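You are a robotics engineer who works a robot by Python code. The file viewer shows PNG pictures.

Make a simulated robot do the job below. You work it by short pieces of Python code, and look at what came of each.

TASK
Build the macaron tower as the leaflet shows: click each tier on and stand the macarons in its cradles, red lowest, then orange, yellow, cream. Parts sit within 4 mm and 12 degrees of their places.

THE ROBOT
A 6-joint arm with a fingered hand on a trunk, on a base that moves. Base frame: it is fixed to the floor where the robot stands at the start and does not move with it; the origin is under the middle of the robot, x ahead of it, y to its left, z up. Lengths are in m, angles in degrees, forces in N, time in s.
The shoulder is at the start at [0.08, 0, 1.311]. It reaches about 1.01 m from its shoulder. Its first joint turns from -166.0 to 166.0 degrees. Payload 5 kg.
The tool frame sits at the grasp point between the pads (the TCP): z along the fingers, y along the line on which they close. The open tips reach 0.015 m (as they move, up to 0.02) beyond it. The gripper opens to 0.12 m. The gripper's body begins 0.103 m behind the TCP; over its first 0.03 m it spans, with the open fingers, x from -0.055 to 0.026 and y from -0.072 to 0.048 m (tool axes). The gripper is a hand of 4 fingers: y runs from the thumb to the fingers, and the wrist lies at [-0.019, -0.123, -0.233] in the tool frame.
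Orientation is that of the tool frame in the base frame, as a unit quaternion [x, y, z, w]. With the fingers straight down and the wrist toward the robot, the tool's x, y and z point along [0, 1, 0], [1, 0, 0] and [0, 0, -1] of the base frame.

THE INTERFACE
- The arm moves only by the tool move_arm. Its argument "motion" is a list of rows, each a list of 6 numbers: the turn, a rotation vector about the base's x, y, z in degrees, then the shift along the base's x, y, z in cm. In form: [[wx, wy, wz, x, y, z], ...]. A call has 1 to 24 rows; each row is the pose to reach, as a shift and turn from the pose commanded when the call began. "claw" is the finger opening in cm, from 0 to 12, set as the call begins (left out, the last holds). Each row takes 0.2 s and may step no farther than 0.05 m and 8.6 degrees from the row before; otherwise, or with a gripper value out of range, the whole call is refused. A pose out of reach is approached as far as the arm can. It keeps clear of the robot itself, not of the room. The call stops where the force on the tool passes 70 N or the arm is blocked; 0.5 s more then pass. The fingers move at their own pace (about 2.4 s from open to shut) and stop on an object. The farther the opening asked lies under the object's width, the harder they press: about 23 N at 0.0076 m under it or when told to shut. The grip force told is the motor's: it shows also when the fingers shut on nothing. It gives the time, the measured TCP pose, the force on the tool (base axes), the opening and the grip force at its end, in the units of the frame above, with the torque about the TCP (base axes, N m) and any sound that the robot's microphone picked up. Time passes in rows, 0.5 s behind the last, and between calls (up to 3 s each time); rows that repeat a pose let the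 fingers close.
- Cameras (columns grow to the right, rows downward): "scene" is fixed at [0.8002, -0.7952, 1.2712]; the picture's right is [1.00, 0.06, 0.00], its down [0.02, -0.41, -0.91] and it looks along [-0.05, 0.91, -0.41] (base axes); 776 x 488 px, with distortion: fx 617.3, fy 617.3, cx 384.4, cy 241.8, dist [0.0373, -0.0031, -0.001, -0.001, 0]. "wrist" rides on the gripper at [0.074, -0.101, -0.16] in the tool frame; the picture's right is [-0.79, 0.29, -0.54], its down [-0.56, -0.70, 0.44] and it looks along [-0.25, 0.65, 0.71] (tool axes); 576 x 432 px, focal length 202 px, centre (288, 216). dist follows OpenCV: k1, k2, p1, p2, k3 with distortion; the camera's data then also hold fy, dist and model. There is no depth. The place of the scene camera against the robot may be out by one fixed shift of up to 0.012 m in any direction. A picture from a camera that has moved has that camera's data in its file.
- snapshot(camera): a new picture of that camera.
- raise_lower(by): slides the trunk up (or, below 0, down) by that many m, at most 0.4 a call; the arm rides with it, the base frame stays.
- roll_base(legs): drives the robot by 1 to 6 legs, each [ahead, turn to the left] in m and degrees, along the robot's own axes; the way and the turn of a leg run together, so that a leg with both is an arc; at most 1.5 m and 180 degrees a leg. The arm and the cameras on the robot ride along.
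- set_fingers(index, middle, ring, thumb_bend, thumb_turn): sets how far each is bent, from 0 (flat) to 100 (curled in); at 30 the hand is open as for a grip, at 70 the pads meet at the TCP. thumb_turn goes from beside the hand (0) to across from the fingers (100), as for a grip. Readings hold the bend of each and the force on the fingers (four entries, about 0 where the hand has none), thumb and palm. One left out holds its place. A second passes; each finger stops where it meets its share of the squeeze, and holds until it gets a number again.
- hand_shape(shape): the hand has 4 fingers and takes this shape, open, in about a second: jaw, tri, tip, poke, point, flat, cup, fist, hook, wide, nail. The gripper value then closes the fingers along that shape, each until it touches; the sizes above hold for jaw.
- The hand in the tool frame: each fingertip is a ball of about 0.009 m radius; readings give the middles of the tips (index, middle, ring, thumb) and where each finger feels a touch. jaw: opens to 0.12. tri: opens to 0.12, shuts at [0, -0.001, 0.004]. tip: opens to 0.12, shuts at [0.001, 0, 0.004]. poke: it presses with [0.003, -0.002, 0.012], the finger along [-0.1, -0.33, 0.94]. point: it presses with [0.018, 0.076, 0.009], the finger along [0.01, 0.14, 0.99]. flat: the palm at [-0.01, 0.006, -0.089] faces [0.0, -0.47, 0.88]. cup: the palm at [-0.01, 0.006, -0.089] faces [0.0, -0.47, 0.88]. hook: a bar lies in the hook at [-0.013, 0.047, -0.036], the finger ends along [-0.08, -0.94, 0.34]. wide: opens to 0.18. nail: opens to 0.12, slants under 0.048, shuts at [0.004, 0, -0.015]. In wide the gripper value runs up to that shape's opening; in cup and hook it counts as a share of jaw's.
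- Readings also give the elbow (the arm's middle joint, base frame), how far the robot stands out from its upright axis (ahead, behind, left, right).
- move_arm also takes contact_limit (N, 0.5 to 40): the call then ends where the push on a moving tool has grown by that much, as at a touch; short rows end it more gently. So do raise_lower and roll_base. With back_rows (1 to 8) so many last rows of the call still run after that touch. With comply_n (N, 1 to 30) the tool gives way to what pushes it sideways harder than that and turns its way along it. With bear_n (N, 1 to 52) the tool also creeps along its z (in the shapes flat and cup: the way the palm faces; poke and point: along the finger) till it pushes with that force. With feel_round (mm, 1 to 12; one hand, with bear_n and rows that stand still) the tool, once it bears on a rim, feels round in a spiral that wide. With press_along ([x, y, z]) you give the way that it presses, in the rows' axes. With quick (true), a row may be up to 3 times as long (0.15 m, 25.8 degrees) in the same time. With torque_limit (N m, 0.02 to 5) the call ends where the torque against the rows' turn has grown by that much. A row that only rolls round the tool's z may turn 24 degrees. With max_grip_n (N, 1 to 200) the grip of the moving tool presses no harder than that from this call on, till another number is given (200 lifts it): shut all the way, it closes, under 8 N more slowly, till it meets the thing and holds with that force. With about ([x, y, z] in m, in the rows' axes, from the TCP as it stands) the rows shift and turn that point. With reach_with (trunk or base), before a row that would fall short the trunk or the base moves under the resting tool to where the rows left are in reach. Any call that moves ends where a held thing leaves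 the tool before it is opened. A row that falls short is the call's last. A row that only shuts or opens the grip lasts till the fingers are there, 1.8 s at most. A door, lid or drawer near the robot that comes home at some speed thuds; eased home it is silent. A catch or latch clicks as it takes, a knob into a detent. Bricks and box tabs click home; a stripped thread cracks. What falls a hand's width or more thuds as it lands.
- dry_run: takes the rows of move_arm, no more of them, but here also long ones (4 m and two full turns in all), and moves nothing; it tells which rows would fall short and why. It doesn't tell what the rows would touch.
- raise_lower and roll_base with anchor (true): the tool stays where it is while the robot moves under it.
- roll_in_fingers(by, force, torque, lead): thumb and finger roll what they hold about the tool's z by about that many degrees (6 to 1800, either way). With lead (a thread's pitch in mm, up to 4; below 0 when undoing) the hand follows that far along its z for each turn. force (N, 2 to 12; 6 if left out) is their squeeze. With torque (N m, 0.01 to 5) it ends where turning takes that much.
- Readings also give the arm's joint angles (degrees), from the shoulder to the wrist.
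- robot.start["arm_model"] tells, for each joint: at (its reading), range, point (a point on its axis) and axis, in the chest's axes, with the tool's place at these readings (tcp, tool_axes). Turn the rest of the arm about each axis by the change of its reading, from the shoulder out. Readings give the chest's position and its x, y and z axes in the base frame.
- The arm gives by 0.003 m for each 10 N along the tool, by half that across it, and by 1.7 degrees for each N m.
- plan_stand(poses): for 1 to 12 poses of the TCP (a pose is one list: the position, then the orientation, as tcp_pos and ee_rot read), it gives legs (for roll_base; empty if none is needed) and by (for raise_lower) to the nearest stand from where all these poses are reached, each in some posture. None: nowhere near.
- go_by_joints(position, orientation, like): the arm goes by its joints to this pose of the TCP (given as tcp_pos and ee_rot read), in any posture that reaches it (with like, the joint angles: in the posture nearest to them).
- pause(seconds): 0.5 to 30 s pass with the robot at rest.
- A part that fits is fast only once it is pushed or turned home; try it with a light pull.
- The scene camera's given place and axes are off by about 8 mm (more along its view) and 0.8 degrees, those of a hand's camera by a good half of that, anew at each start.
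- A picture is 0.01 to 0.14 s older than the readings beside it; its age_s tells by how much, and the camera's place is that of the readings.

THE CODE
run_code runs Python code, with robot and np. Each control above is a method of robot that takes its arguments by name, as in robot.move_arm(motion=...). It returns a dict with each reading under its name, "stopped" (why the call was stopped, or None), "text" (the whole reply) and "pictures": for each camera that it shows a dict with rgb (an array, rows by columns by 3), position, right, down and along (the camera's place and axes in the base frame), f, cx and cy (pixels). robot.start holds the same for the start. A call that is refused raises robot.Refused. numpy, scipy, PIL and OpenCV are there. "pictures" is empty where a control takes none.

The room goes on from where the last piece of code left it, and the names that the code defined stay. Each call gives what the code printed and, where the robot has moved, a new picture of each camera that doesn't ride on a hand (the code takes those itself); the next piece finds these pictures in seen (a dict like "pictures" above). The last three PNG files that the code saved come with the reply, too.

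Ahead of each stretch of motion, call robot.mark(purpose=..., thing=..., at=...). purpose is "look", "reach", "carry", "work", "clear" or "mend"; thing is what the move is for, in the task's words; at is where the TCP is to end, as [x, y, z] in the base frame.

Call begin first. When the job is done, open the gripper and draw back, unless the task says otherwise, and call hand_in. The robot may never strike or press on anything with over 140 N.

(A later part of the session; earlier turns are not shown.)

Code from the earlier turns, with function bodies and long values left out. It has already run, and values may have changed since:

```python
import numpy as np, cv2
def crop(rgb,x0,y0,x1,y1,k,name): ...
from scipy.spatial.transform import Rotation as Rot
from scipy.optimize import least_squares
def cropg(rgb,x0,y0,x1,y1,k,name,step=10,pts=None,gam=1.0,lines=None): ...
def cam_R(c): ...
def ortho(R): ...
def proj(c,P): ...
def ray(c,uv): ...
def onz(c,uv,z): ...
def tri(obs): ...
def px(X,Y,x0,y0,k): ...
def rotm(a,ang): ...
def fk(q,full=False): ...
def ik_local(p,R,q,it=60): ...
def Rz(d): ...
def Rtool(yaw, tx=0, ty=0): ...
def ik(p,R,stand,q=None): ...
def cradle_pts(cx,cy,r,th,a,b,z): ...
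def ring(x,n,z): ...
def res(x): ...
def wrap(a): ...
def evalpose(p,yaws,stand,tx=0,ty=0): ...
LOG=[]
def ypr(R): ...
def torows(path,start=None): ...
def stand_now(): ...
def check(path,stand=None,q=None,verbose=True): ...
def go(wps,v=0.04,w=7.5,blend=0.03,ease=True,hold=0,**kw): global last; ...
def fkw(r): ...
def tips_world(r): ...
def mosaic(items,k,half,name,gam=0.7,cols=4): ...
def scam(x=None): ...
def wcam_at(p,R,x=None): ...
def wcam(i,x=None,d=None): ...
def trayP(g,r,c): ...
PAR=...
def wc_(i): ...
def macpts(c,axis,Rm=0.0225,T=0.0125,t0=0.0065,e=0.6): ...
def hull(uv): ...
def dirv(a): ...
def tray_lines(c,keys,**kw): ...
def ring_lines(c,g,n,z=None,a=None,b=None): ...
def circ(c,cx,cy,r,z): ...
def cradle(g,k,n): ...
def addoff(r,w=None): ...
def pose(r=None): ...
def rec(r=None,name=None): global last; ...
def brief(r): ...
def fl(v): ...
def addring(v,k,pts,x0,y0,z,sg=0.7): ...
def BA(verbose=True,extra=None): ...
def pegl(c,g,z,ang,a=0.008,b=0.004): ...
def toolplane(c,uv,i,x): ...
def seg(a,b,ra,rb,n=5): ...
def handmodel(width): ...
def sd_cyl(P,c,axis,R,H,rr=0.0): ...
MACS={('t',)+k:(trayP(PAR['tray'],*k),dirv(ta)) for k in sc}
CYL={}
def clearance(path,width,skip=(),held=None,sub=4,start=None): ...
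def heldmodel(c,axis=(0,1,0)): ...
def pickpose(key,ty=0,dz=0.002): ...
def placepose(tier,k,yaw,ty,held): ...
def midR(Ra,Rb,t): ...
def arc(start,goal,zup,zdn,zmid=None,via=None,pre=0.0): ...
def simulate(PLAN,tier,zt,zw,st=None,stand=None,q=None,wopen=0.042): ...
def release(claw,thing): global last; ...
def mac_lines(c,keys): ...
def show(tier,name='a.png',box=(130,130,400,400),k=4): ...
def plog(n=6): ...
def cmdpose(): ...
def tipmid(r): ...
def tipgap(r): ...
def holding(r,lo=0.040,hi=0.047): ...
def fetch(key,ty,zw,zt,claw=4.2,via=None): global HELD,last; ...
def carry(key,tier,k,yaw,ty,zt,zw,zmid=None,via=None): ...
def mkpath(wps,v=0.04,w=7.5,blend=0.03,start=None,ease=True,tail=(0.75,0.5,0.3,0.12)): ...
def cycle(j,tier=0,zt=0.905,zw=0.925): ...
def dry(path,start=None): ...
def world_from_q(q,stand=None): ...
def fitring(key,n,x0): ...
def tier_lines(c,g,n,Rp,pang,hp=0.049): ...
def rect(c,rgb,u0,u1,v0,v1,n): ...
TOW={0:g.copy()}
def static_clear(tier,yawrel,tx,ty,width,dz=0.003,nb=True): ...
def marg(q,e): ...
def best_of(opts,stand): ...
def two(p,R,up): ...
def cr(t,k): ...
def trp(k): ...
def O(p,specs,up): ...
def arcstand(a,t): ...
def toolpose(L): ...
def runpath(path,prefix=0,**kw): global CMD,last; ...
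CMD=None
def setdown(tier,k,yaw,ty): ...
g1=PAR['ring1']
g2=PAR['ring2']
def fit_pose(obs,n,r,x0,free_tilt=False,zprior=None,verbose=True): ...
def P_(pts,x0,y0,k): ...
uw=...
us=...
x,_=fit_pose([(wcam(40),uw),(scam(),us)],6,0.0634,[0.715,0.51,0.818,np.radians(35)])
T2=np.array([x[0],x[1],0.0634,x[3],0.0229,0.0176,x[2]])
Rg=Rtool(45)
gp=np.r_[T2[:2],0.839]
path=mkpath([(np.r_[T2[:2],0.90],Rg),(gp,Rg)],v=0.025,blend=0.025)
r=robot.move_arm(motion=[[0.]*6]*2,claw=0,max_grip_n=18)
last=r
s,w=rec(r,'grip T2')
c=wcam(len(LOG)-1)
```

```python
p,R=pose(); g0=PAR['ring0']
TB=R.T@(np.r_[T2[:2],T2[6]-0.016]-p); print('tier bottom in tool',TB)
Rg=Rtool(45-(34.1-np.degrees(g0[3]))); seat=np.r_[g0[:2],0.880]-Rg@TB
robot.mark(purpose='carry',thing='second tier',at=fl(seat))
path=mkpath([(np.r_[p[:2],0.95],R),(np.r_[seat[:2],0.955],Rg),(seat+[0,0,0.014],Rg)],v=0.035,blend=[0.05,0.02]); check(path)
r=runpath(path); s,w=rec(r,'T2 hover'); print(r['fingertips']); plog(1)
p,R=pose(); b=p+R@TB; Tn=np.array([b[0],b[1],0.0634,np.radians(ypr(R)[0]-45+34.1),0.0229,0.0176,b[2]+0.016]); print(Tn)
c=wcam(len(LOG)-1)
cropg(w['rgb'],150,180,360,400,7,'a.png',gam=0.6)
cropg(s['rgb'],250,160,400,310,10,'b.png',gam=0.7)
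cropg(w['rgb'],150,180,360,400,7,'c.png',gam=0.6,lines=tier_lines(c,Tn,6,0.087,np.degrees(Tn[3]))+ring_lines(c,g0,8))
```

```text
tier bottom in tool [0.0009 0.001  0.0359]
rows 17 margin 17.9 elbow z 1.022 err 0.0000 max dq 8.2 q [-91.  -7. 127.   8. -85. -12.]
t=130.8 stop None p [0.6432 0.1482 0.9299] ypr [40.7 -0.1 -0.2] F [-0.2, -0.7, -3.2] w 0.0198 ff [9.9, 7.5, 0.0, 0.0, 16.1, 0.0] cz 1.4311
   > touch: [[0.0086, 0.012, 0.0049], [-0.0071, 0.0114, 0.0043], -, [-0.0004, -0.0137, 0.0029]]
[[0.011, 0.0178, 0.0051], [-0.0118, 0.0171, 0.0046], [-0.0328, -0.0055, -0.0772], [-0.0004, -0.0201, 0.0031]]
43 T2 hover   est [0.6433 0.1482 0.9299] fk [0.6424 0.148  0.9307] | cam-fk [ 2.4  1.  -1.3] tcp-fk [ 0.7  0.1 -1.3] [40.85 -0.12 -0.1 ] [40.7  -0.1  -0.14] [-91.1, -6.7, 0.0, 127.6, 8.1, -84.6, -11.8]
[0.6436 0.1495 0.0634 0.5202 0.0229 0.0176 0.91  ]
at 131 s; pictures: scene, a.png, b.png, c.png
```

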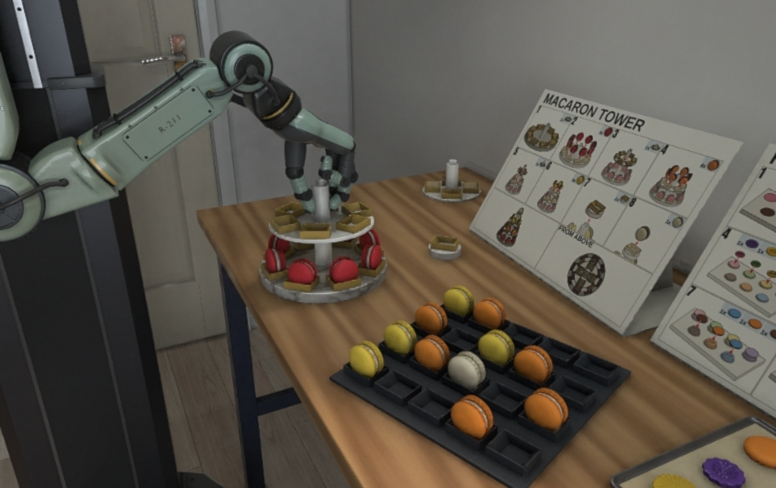

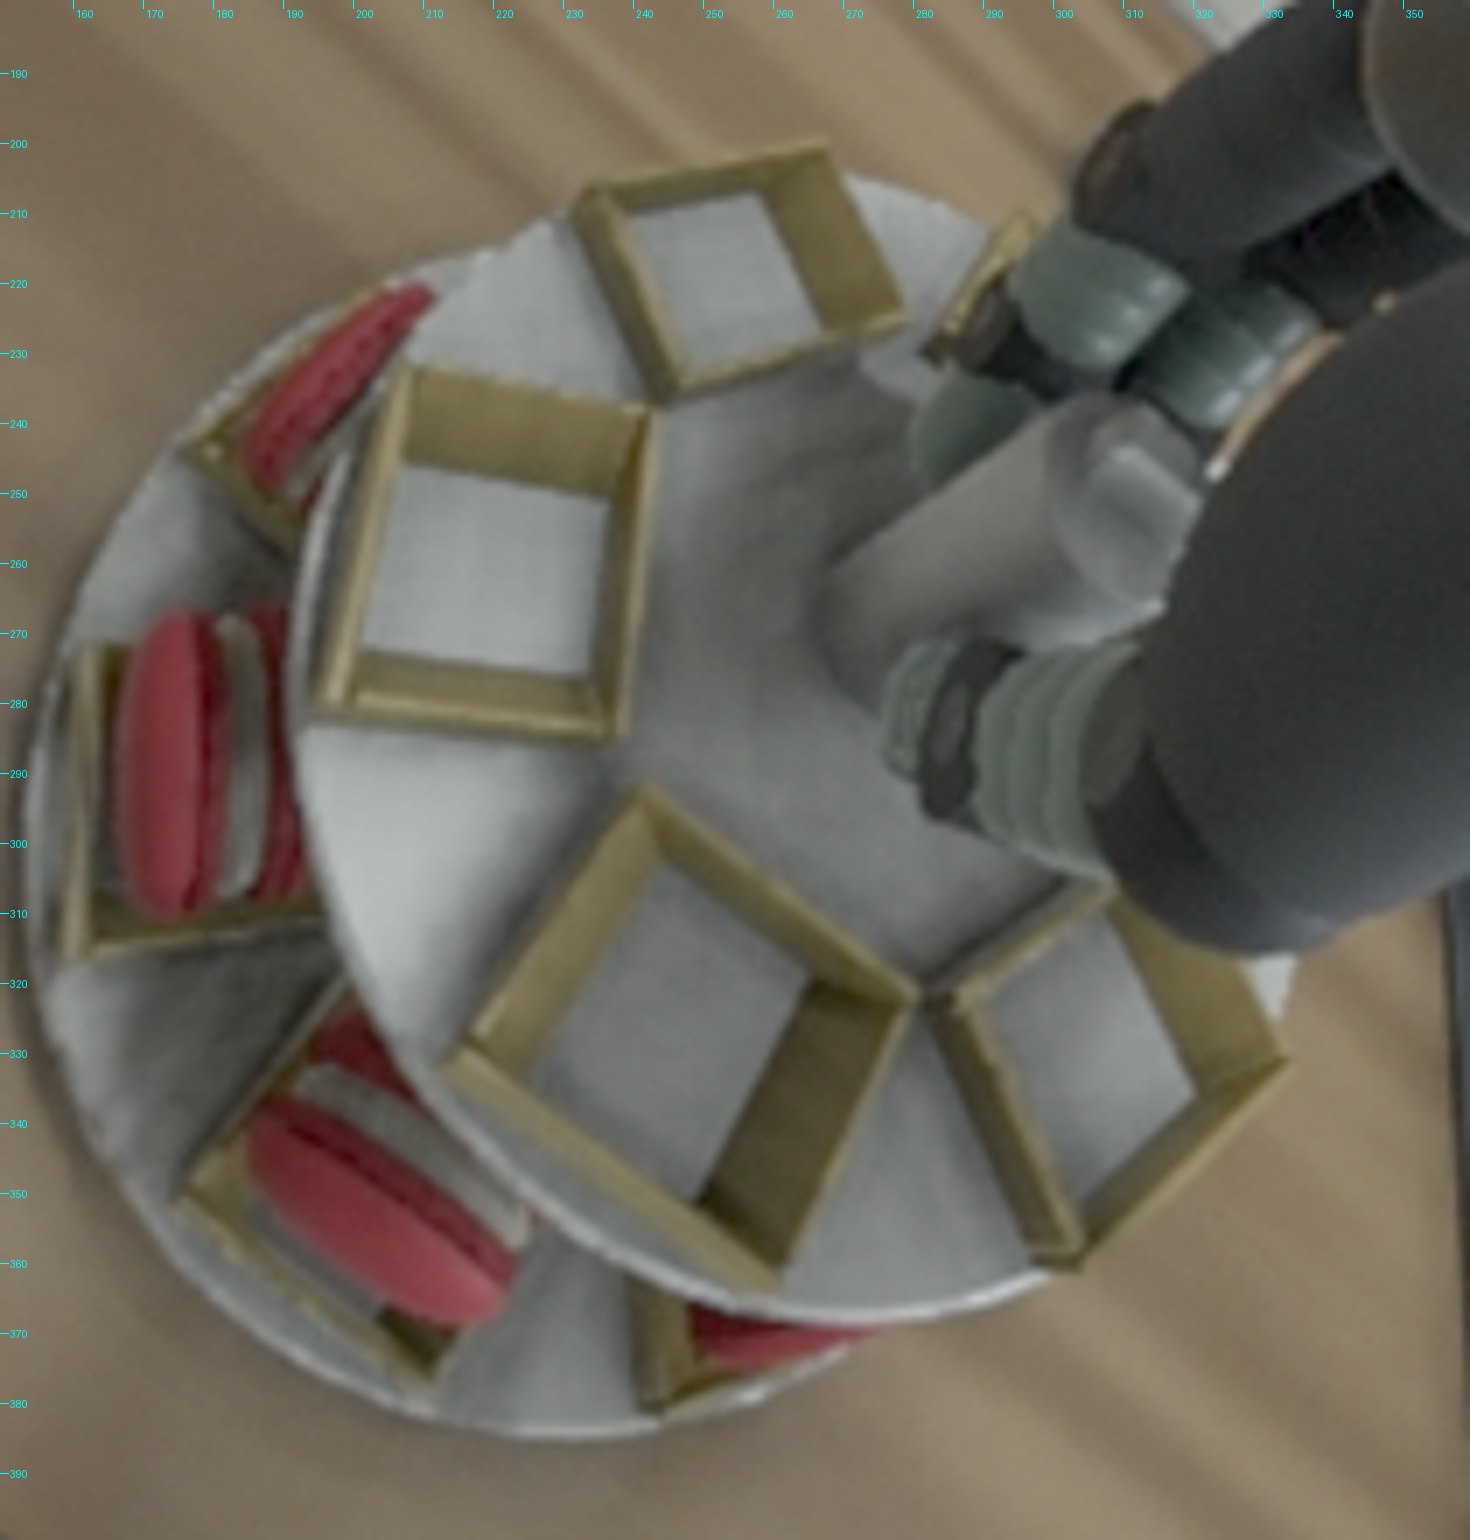

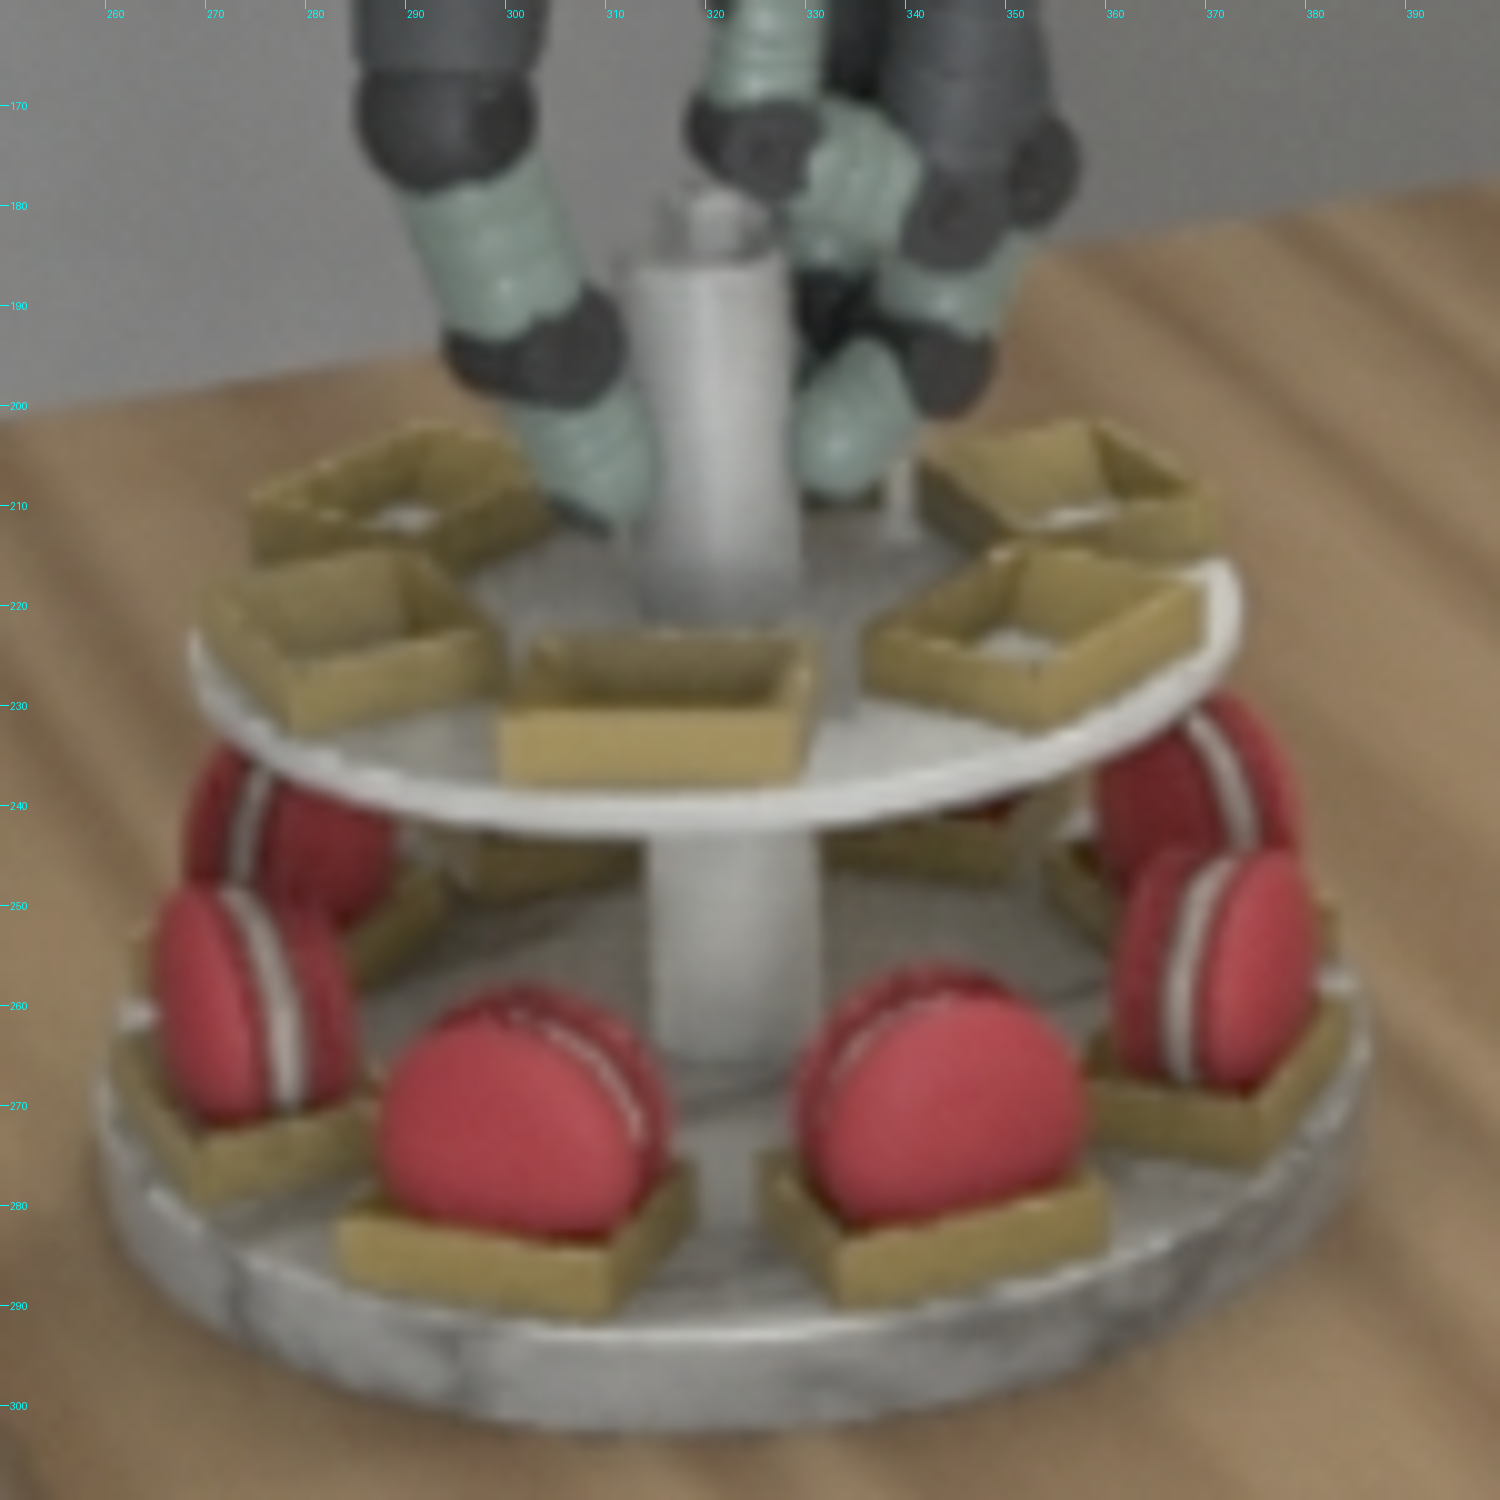

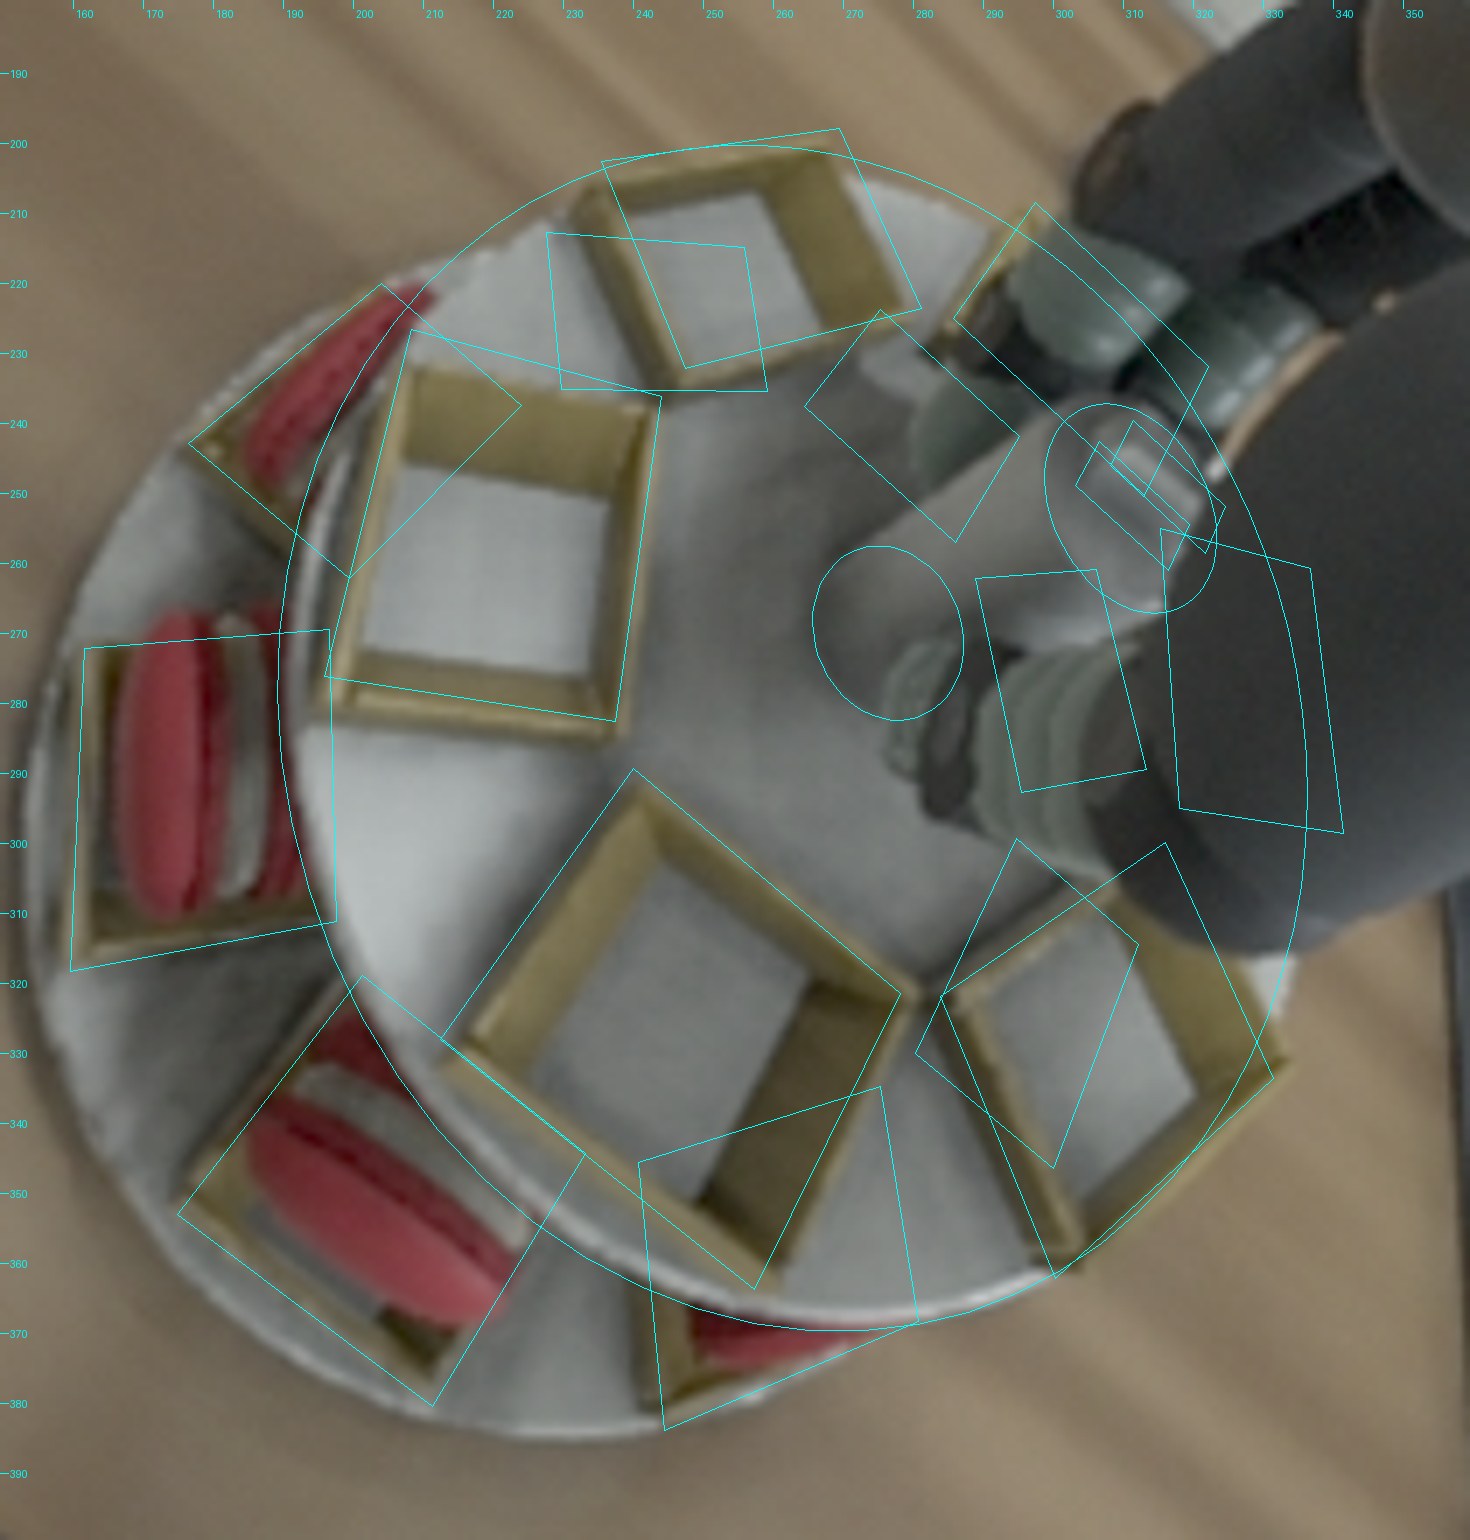

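```python
def refine_cam(i,items,verbose=True):
    """items: list of (3D point set, [uv]) of fixed things; returns tool correction d"""
    def f(d):
        c=wcam(i,d=d); out=[d[:3]/0.0008,d[3:]/0.0015]
        for P,U in items:
            e=proj(c,P)[None]-np.array(U)[:,None]; j=np.linalg.norm(e,axis=2).argmin(1); out.append(e[np.arange(len(U)),j].ravel()/0.7)
        return np.concatenate(out)
    b=least_squares(f,np.zeros(6),x_scale=0.001)
    if verbose: print('tool corr',b.x[:3]*1e3,np.degrees(b.x[3:]),'rms',np.std(b.fun[6:]))
    return b.x
i=len(LOG)-1
d=refine_cam(i,[(ring(g0,8,g0[6]),P_([(190,440),(78,645),(62,965),(180,1203),(430,1395),(662,1422)],150,180,7))])
uw=P_([(587,182),(825,137),(915,320),(678,392),(403,360),(662,408),(628,735),(320,705),(642,782),(922,995),(778,1292),(440,1062),(948,997),(1295,1060),(1080,1258),(1030,205)],150,180,7)
us=P_([(498,712),(802,712),(822,633),(527,632),(198,588),(410,542),(502,628),(293,672),(863,630),(1020,538),(1210,575),(1040,670),(248,500),(428,420),(555,472),(915,455),(1095,420),(1218,490)],250,160,10)
x0=[Tn[0],Tn[1],Tn[6],Tn[3]+0.03]
for ob in ([(wcam(i,d=d),uw)],[(scam(),us)],[(wcam(i,d=d),uw),(scam(),us)]):
    x,Rm_=fit_pose(ob,6,0.0634,x0,free_tilt=True); print('  bottom centre - peg',(x[:3]-0.016*Rm_[:,2]-np.r_[g0[:2],0.880])*1e3,'yaw err',np.degrees(x[3]-g0[3]))
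```

```text
tool corr [-0.0003 -1.0098  0.2633] [-0.0187  0.0047 -0.008 ] rms 0.6891823182586934
fit [0.6447 0.1481 0.9089] yaw 31.38 tilt [-1.7455 -1.7518] sd [0.31   0.1745 0.5125] [0.1883 0.3934 0.5536] rms 1.24
  bottom centre - peg [ 1.4435 -2.3726 12.9436] yaw err 1.6635036366379745
fit [0.6439 0.1466 0.9103] yaw 31.52 tilt [-2.4362 -1.2262] sd [0.7777 4.246  1.7272] [0.312  0.353  0.3013] rms 1.00
  bottom centre - peg [ 0.5488 -3.9945 14.296 ] yaw err 1.8031099845542693
fit [0.6441 0.1481 0.9098] yaw 31.25 tilt [-2.15   -1.3552] sd [0.1622 0.17   0.2326] [0.1444 0.2437 0.2525] rms 1.22
  bottom centre - peg [ 0.7102 -2.4654 13.7674] yaw err 1.5315407355834156
at 131 s; pictures: none, as the robot has not moved
```

```python
p,R=pose(); b=x[:3]-0.016*Rm_[:,2]; TB=R.T@(b-p); RT=R.T@Rm_
Rg=Rz(np.degrees(g0[3]))@RT.T; seat=np.r_[g0[:2],0.880]-Rg@TB; print(seat,np.round(ypr(Rg),2),TB)
robot.mark(purpose='work',thing='second tier',at=fl(seat))
CMD=(0.7*p+0.3*CMD[0],R)
r=runpath([(seat+[0,0,0.010],Rg),(seat+[0,0,0.005],Rg),(seat,Rg),(seat-[0,0,0.003],Rg)],contact_limit=6)
s,w=rec(r,'T2 touch'); p,R=pose(); print((p-seat)*1e3,r['force'],r['torque'])
```

```text
[0.6434 0.1493 0.9161] [39.18 -0.5   2.29] [-0.0012  0.0003  0.0361]
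t=132.2 stop stopped in row 4: the force on the tool changed by as much as was asked; the commanded pose now lies on the row's line, as far along as the tool got p [0.6432 0.1499 0.9192] ypr [38.9 -0.5  2.5] F [0.1, 0.5, -2.1] w 0.0208 ff [9.7, 7.5, 0.1, 0.1, 15.8, 0.0] cz 1.4309
   > touch: [[0.0094, 0.0129, 0.0039], [-0.0074, 0.0123, 0.0036], -, [0.0004, -0.0136, 0.0025]]
   > heard: snap
   > stopped in row 4: the force on the tool changed by as much as was asked; the commanded pose now lies on the row's line, as far along as the tool got
[-0.1894  0.5188  3.0456] [0.1, 0.5, -2.1] [0.02, 0.02, 0.01]
at 132 s; pictures: scene
```

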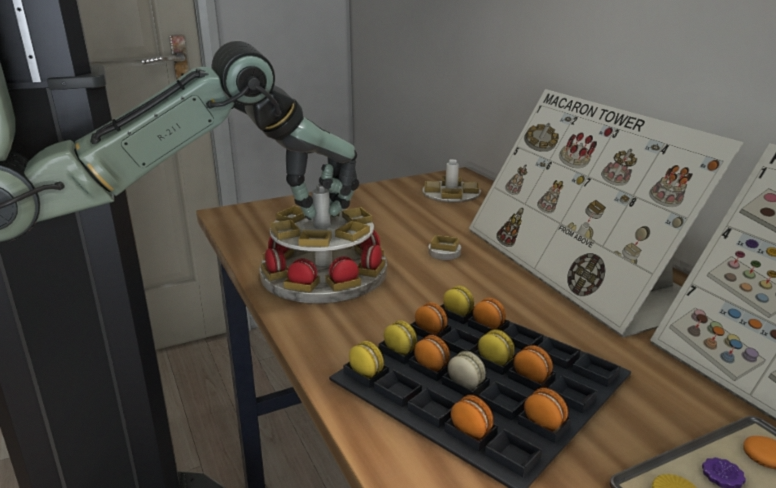

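```python
def rel(rows,**kw):
    global last,CMD
    r=robot.move_arm(motion=[[0.,0.,0.]+[float(v) for v in x] for x in rows],**kw); last=r; CMD=None; addoff(r); brief(r); return r
r=rel([(0,0,-0.3),(0,0,-0.6),(0,0,-0.9)],contact_limit=14); s,w=rec(r,'T2 pressed'); print(r['fingertips'])
c=wcam(len(LOG)-1)
cropg(w['rgb'],150,180,360,400,7,'a.png',gam=0.6,lines=tier_lines(c,TOW[1],6,0.085,np.degrees(g0[3]))+ring_lines(c,g0,8))
cropg(s['rgb'],250,160,400,310,10,'b.png',gam=0.7,lines=ring_lines(scam(),TOW[1],6))
```

```text
t=133.6 stop stopped in row 3: the force on the tool changed by as much as was asked; the commanded pose now lies on the row's line, as far along as the tool got p [0.6429 0.1495 0.9184] ypr [38.9 -0.8  2.4] F [-1.0, 0.2, 2.1] w 0.021 ff [10.4, 8.0, 0.1, 0.0, 16.6, 0.0] cz 1.431
   > touch: [[0.0089, 0.0126, 0.003], [-0.0076, 0.0122, 0.004], -, [0.0002, -0.0125, 0.0037]]
   > stopped in row 3: the force on the tool changed by as much as was asked; the commanded pose now lies on the row's line, as far along as the tool got
[[0.0112, 0.0184, 0.004], [-0.0118, 0.0171, 0.0046], [-0.0328, -0.0055, -0.0772], [-0.0004, -0.0201, 0.0031]]
at 134 s; pictures: scene, a.png, b.png
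```

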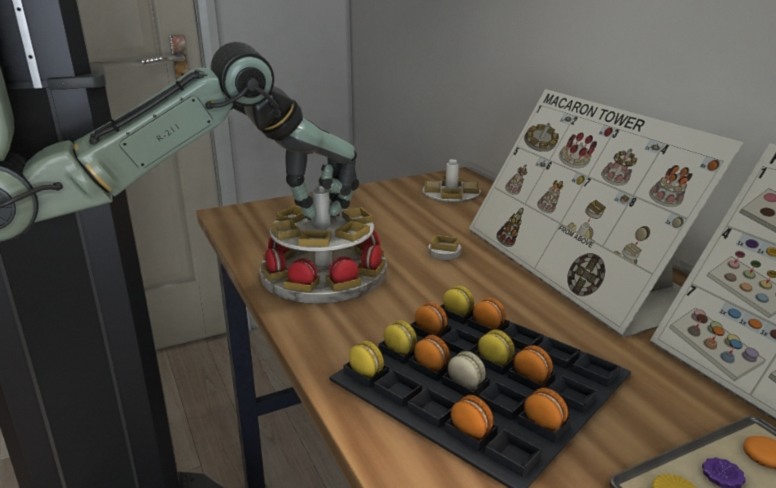

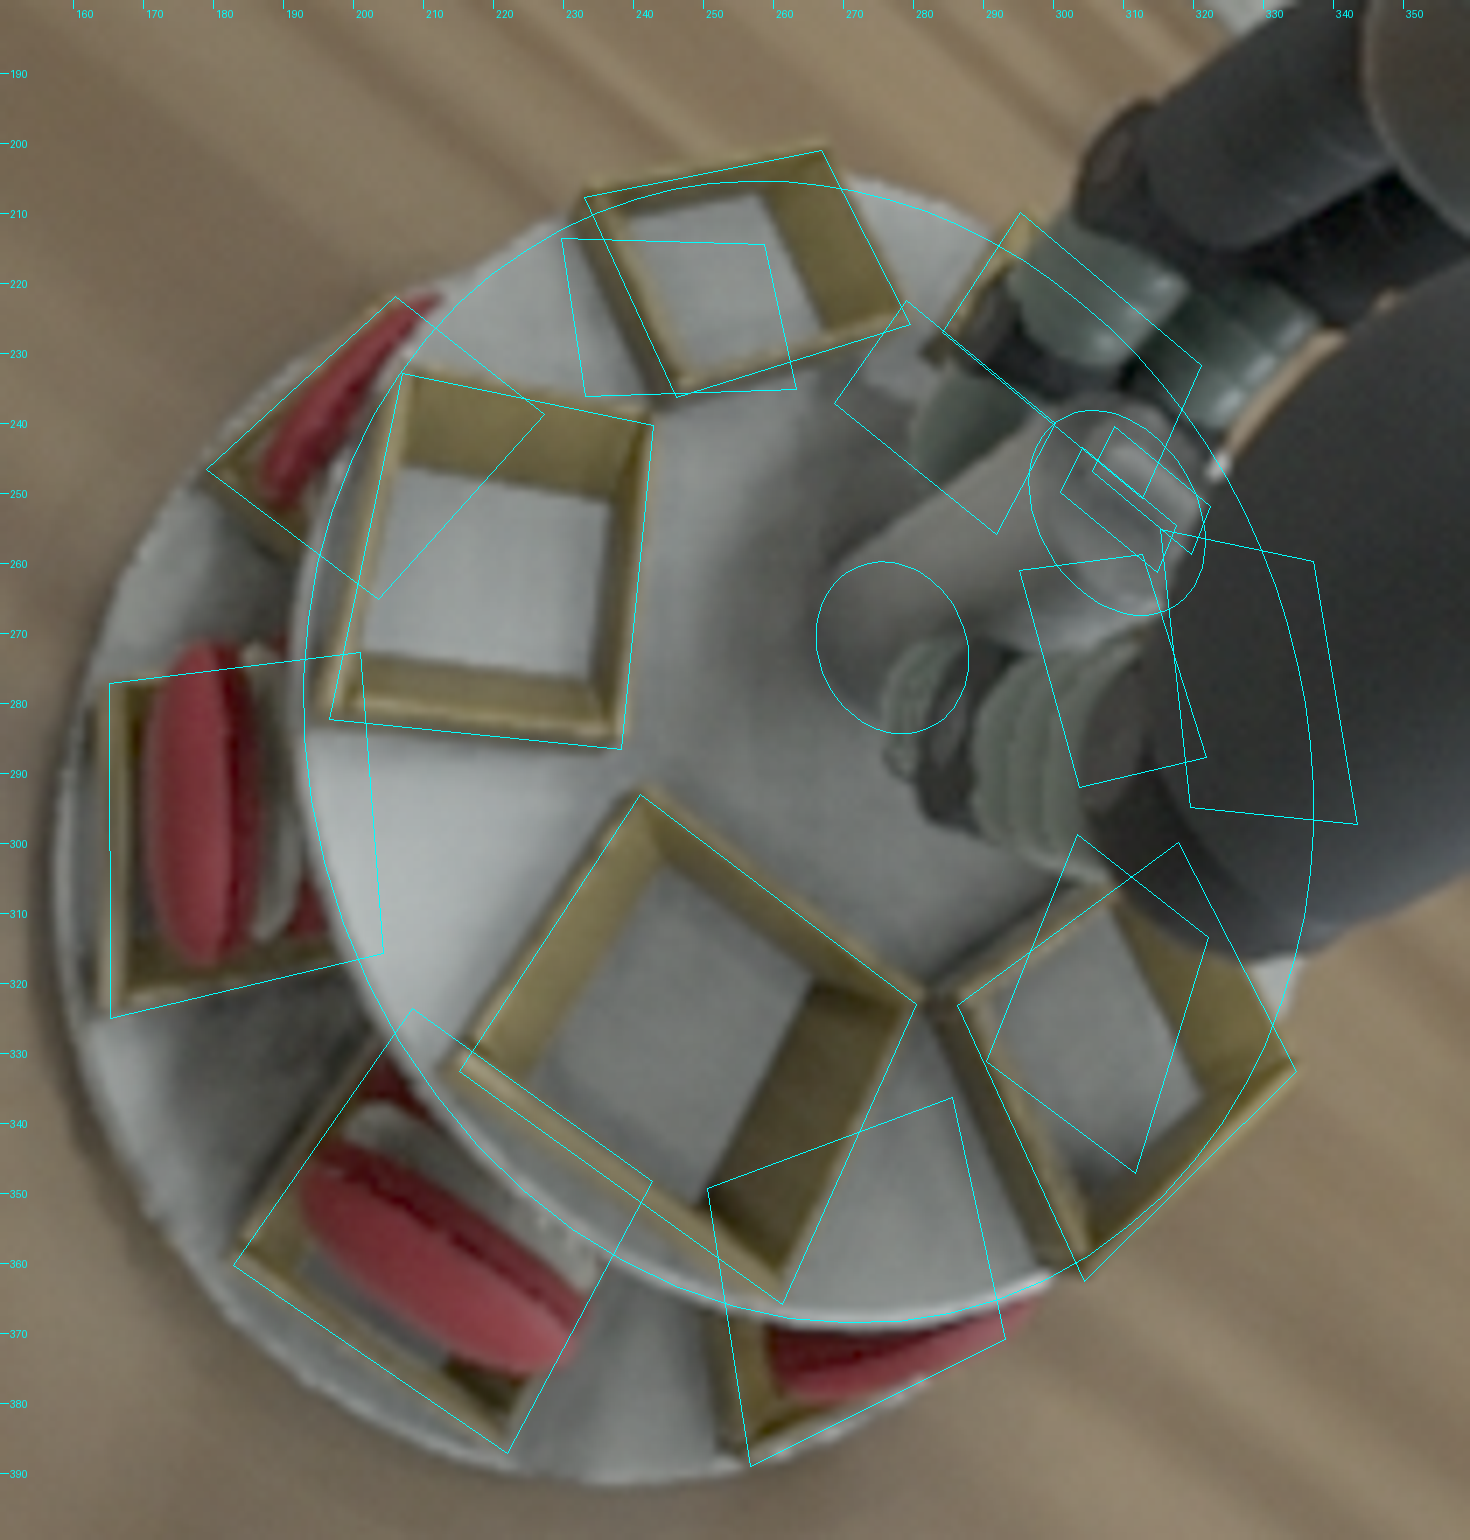

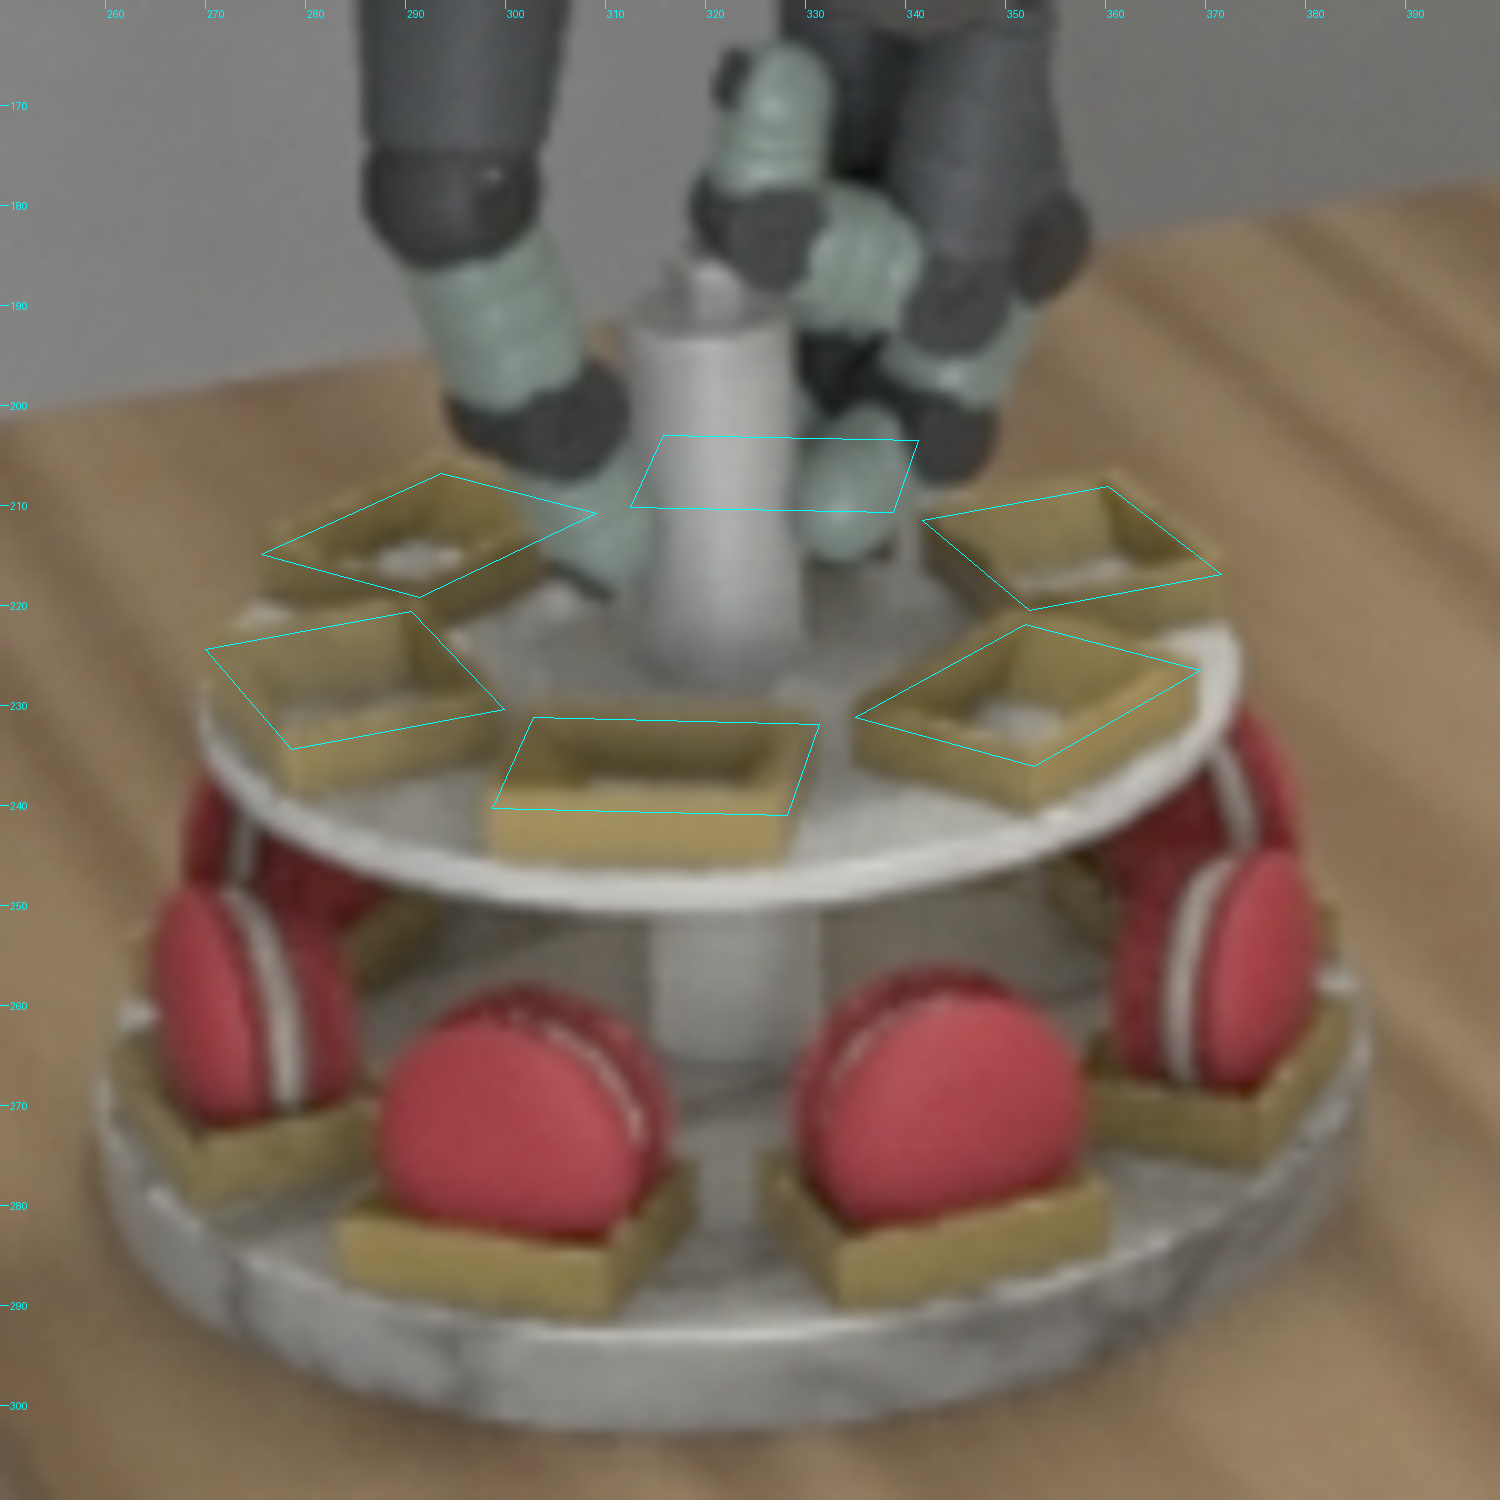

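```python
z0=pose()[0][2]
r=rel([(0,0,0.25),(0,0,0.5),(0,0,0.75)],contact_limit=9); s,w=rec(r,'T2 pull'); print('rise mm',(pose()[0][2]-z0)*1e3)
cropg(s['rgb'],250,160,400,310,10,'b.png',gam=0.7,lines=ring_lines(scam(),TOW[1],6))
```

```text
t=134.9 stop stopped in row 3: the force on the tool changed by as much as was asked; the commanded pose now lies on the row's line, as far along as the tool got p [0.6432 0.1496 0.9199] ypr [38.9 -0.7  2.4] F [-0.3, -0.1, -1.3] w 0.0207 ff [9.5, 7.5, 0.0, 0.0, 15.2, 0.0] cz 1.4311
   > touch: [[0.0091, 0.0124, 0.004], [-0.0069, 0.0115, 0.0044], -, [0.0002, -0.0129, 0.0035]]
   > heard: pop
   > stopped in row 3: the force on the tool changed by as much as was asked; the commanded pose now lies on the row's line, as far along as the tool got
rise mm 1.5744330157386743
at 135 s; pictures: scene, b.png
```

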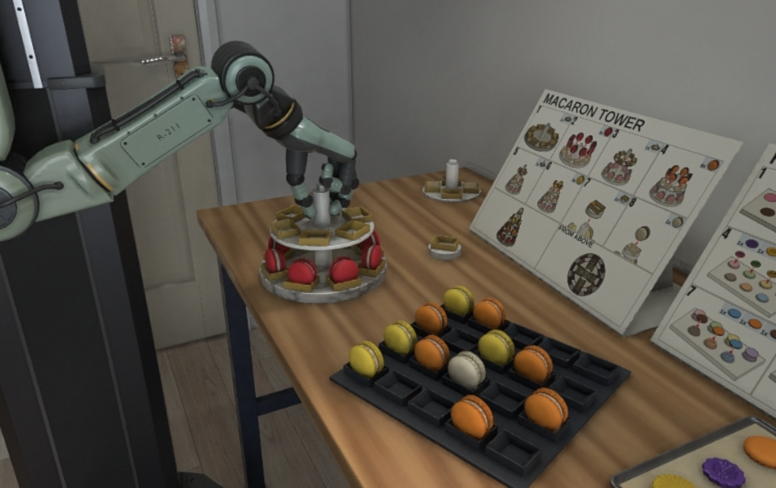

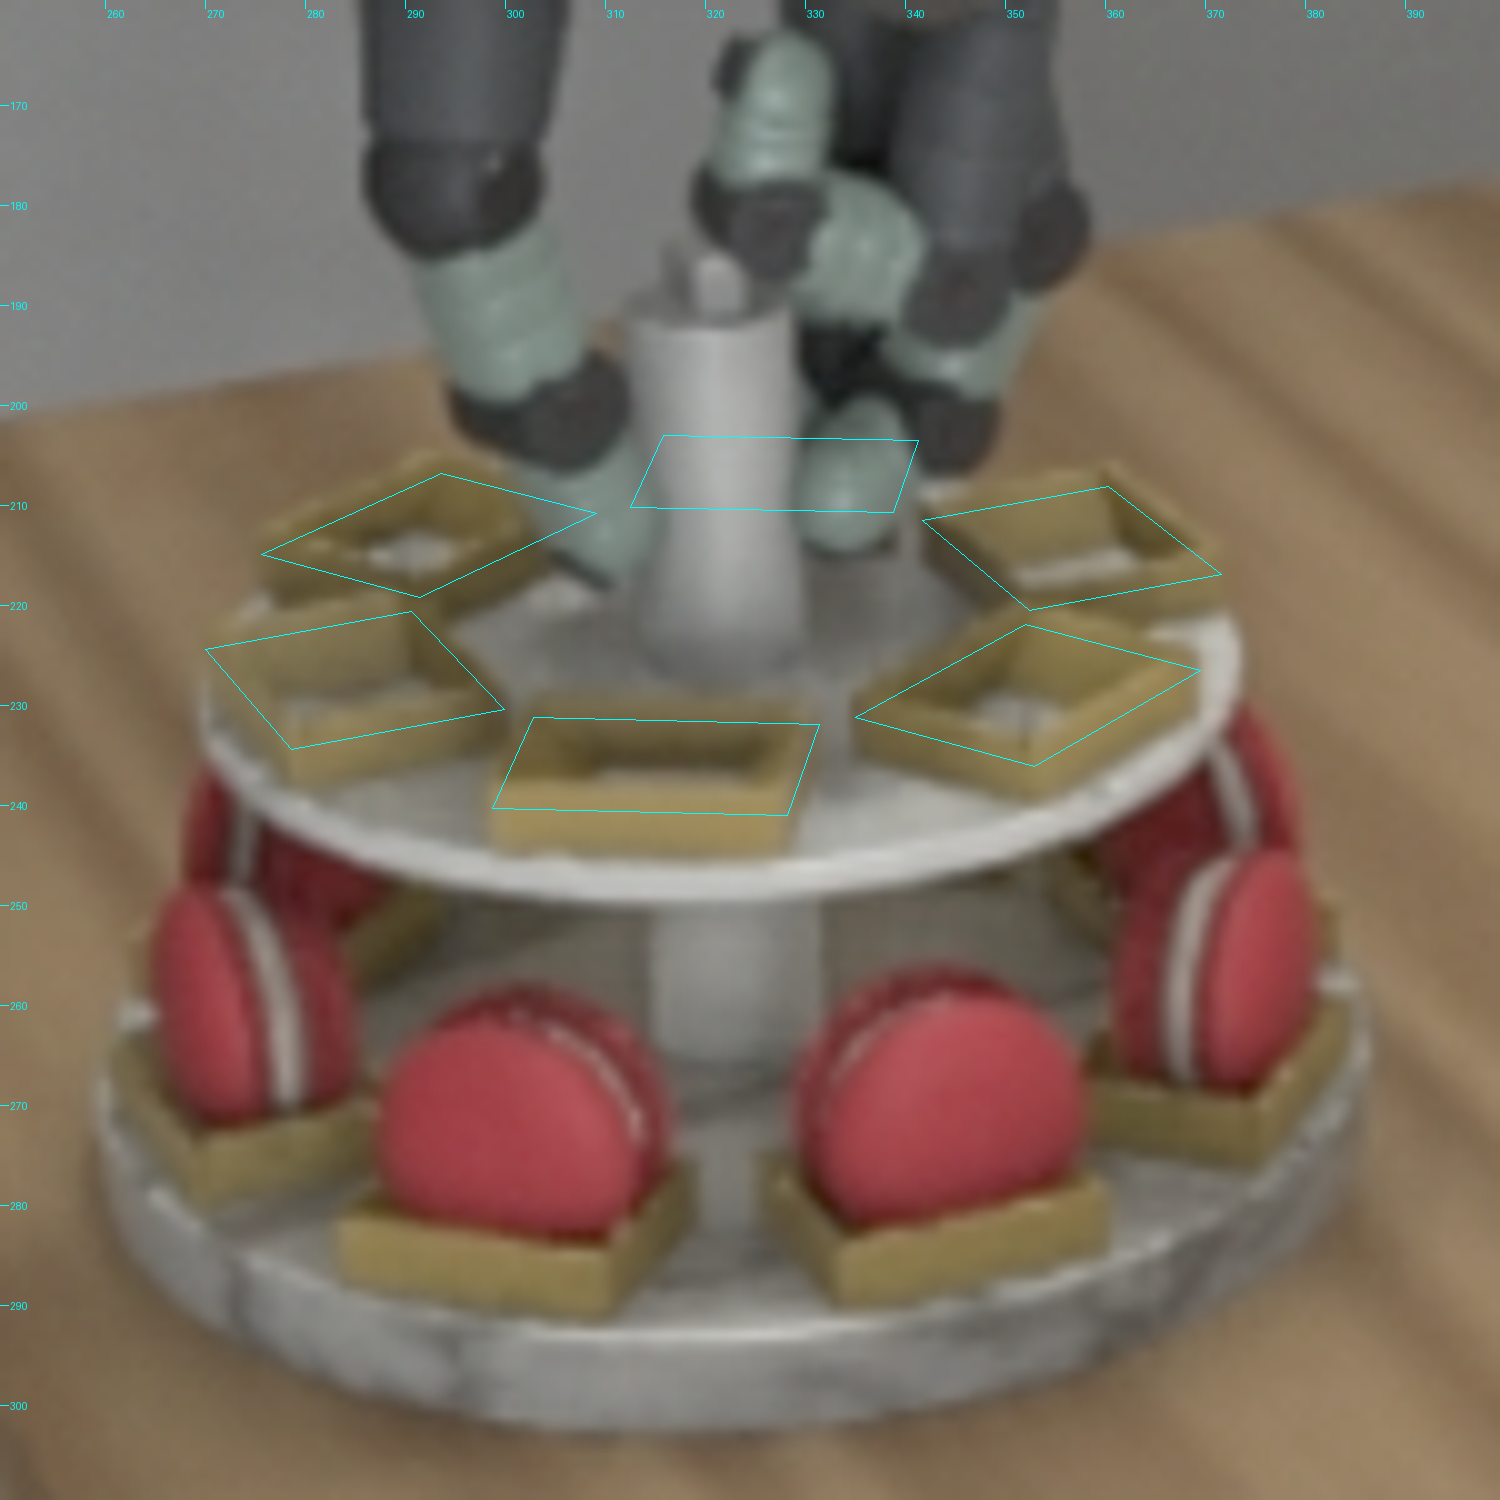

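```python
robot.mark(purpose='mend',thing='second tier',at=fl(pose()[0]-[0,0,0.0015]))
r=rel([(0,0,0.3),(0,0,0.7),(0,0,0.9),(0,0,0.9),(0,0,0.9)]); WT2=r.get('mean force',r['force'])[2]; print('weight',WT2)
s,w=rec(r,'T2 lifted')
r=rel([(0,0,-0.5),(0,0,-0.9),(0,0,-1.2),(0,0,-1.5),(0,0,-1.7),(0,0,-1.9)],contact_limit=12); s,w=rec(r,'T2 pressed2')
cropg(s['rgb'],250,160,400,310,10,'b.png',gam=0.7,lines=ring_lines(scam(),TOW[1],6))
```

```text
t=135.9 stop None p [0.6431 0.1497 0.928 ] ypr [38.9 -0.7  2.4] F [0.39, 0.51, -2.27] w 0.0189 ff [9.9, 7.8, 0.0, 0.1, 15.4, 0.0] cz 1.431
   > touch: [[0.0089, 0.013, 0.0053], [-0.0069, 0.0127, 0.0037], -, [-0.0005, -0.0132, 0.0021]]
weight -2.27
t=137.8 stop stopped in row 6: the force on the tool changed by as much as was asked; the commanded pose now lies on the row's line, as far along as the tool got p [0.6431 0.1494 0.9189] ypr [38.9 -1.   2.4] F [-1.2, -1.0, 1.5] w 0.0192 ff [10.2, 7.8, 0.1, 0.1, 16.9, 0.0] cz 1.4309
   > touch: [[0.009, 0.0119, 0.0055], [-0.0069, 0.0123, 0.0043], -, [0.0002, -0.0127, 0.0031]]
   > heard: snap
   > stopped in row 6: the force on the tool changed by as much as was asked; the commanded pose now lies on the row's line, as far along as the tool got
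at 138 s; pictures: scene, b.png
```

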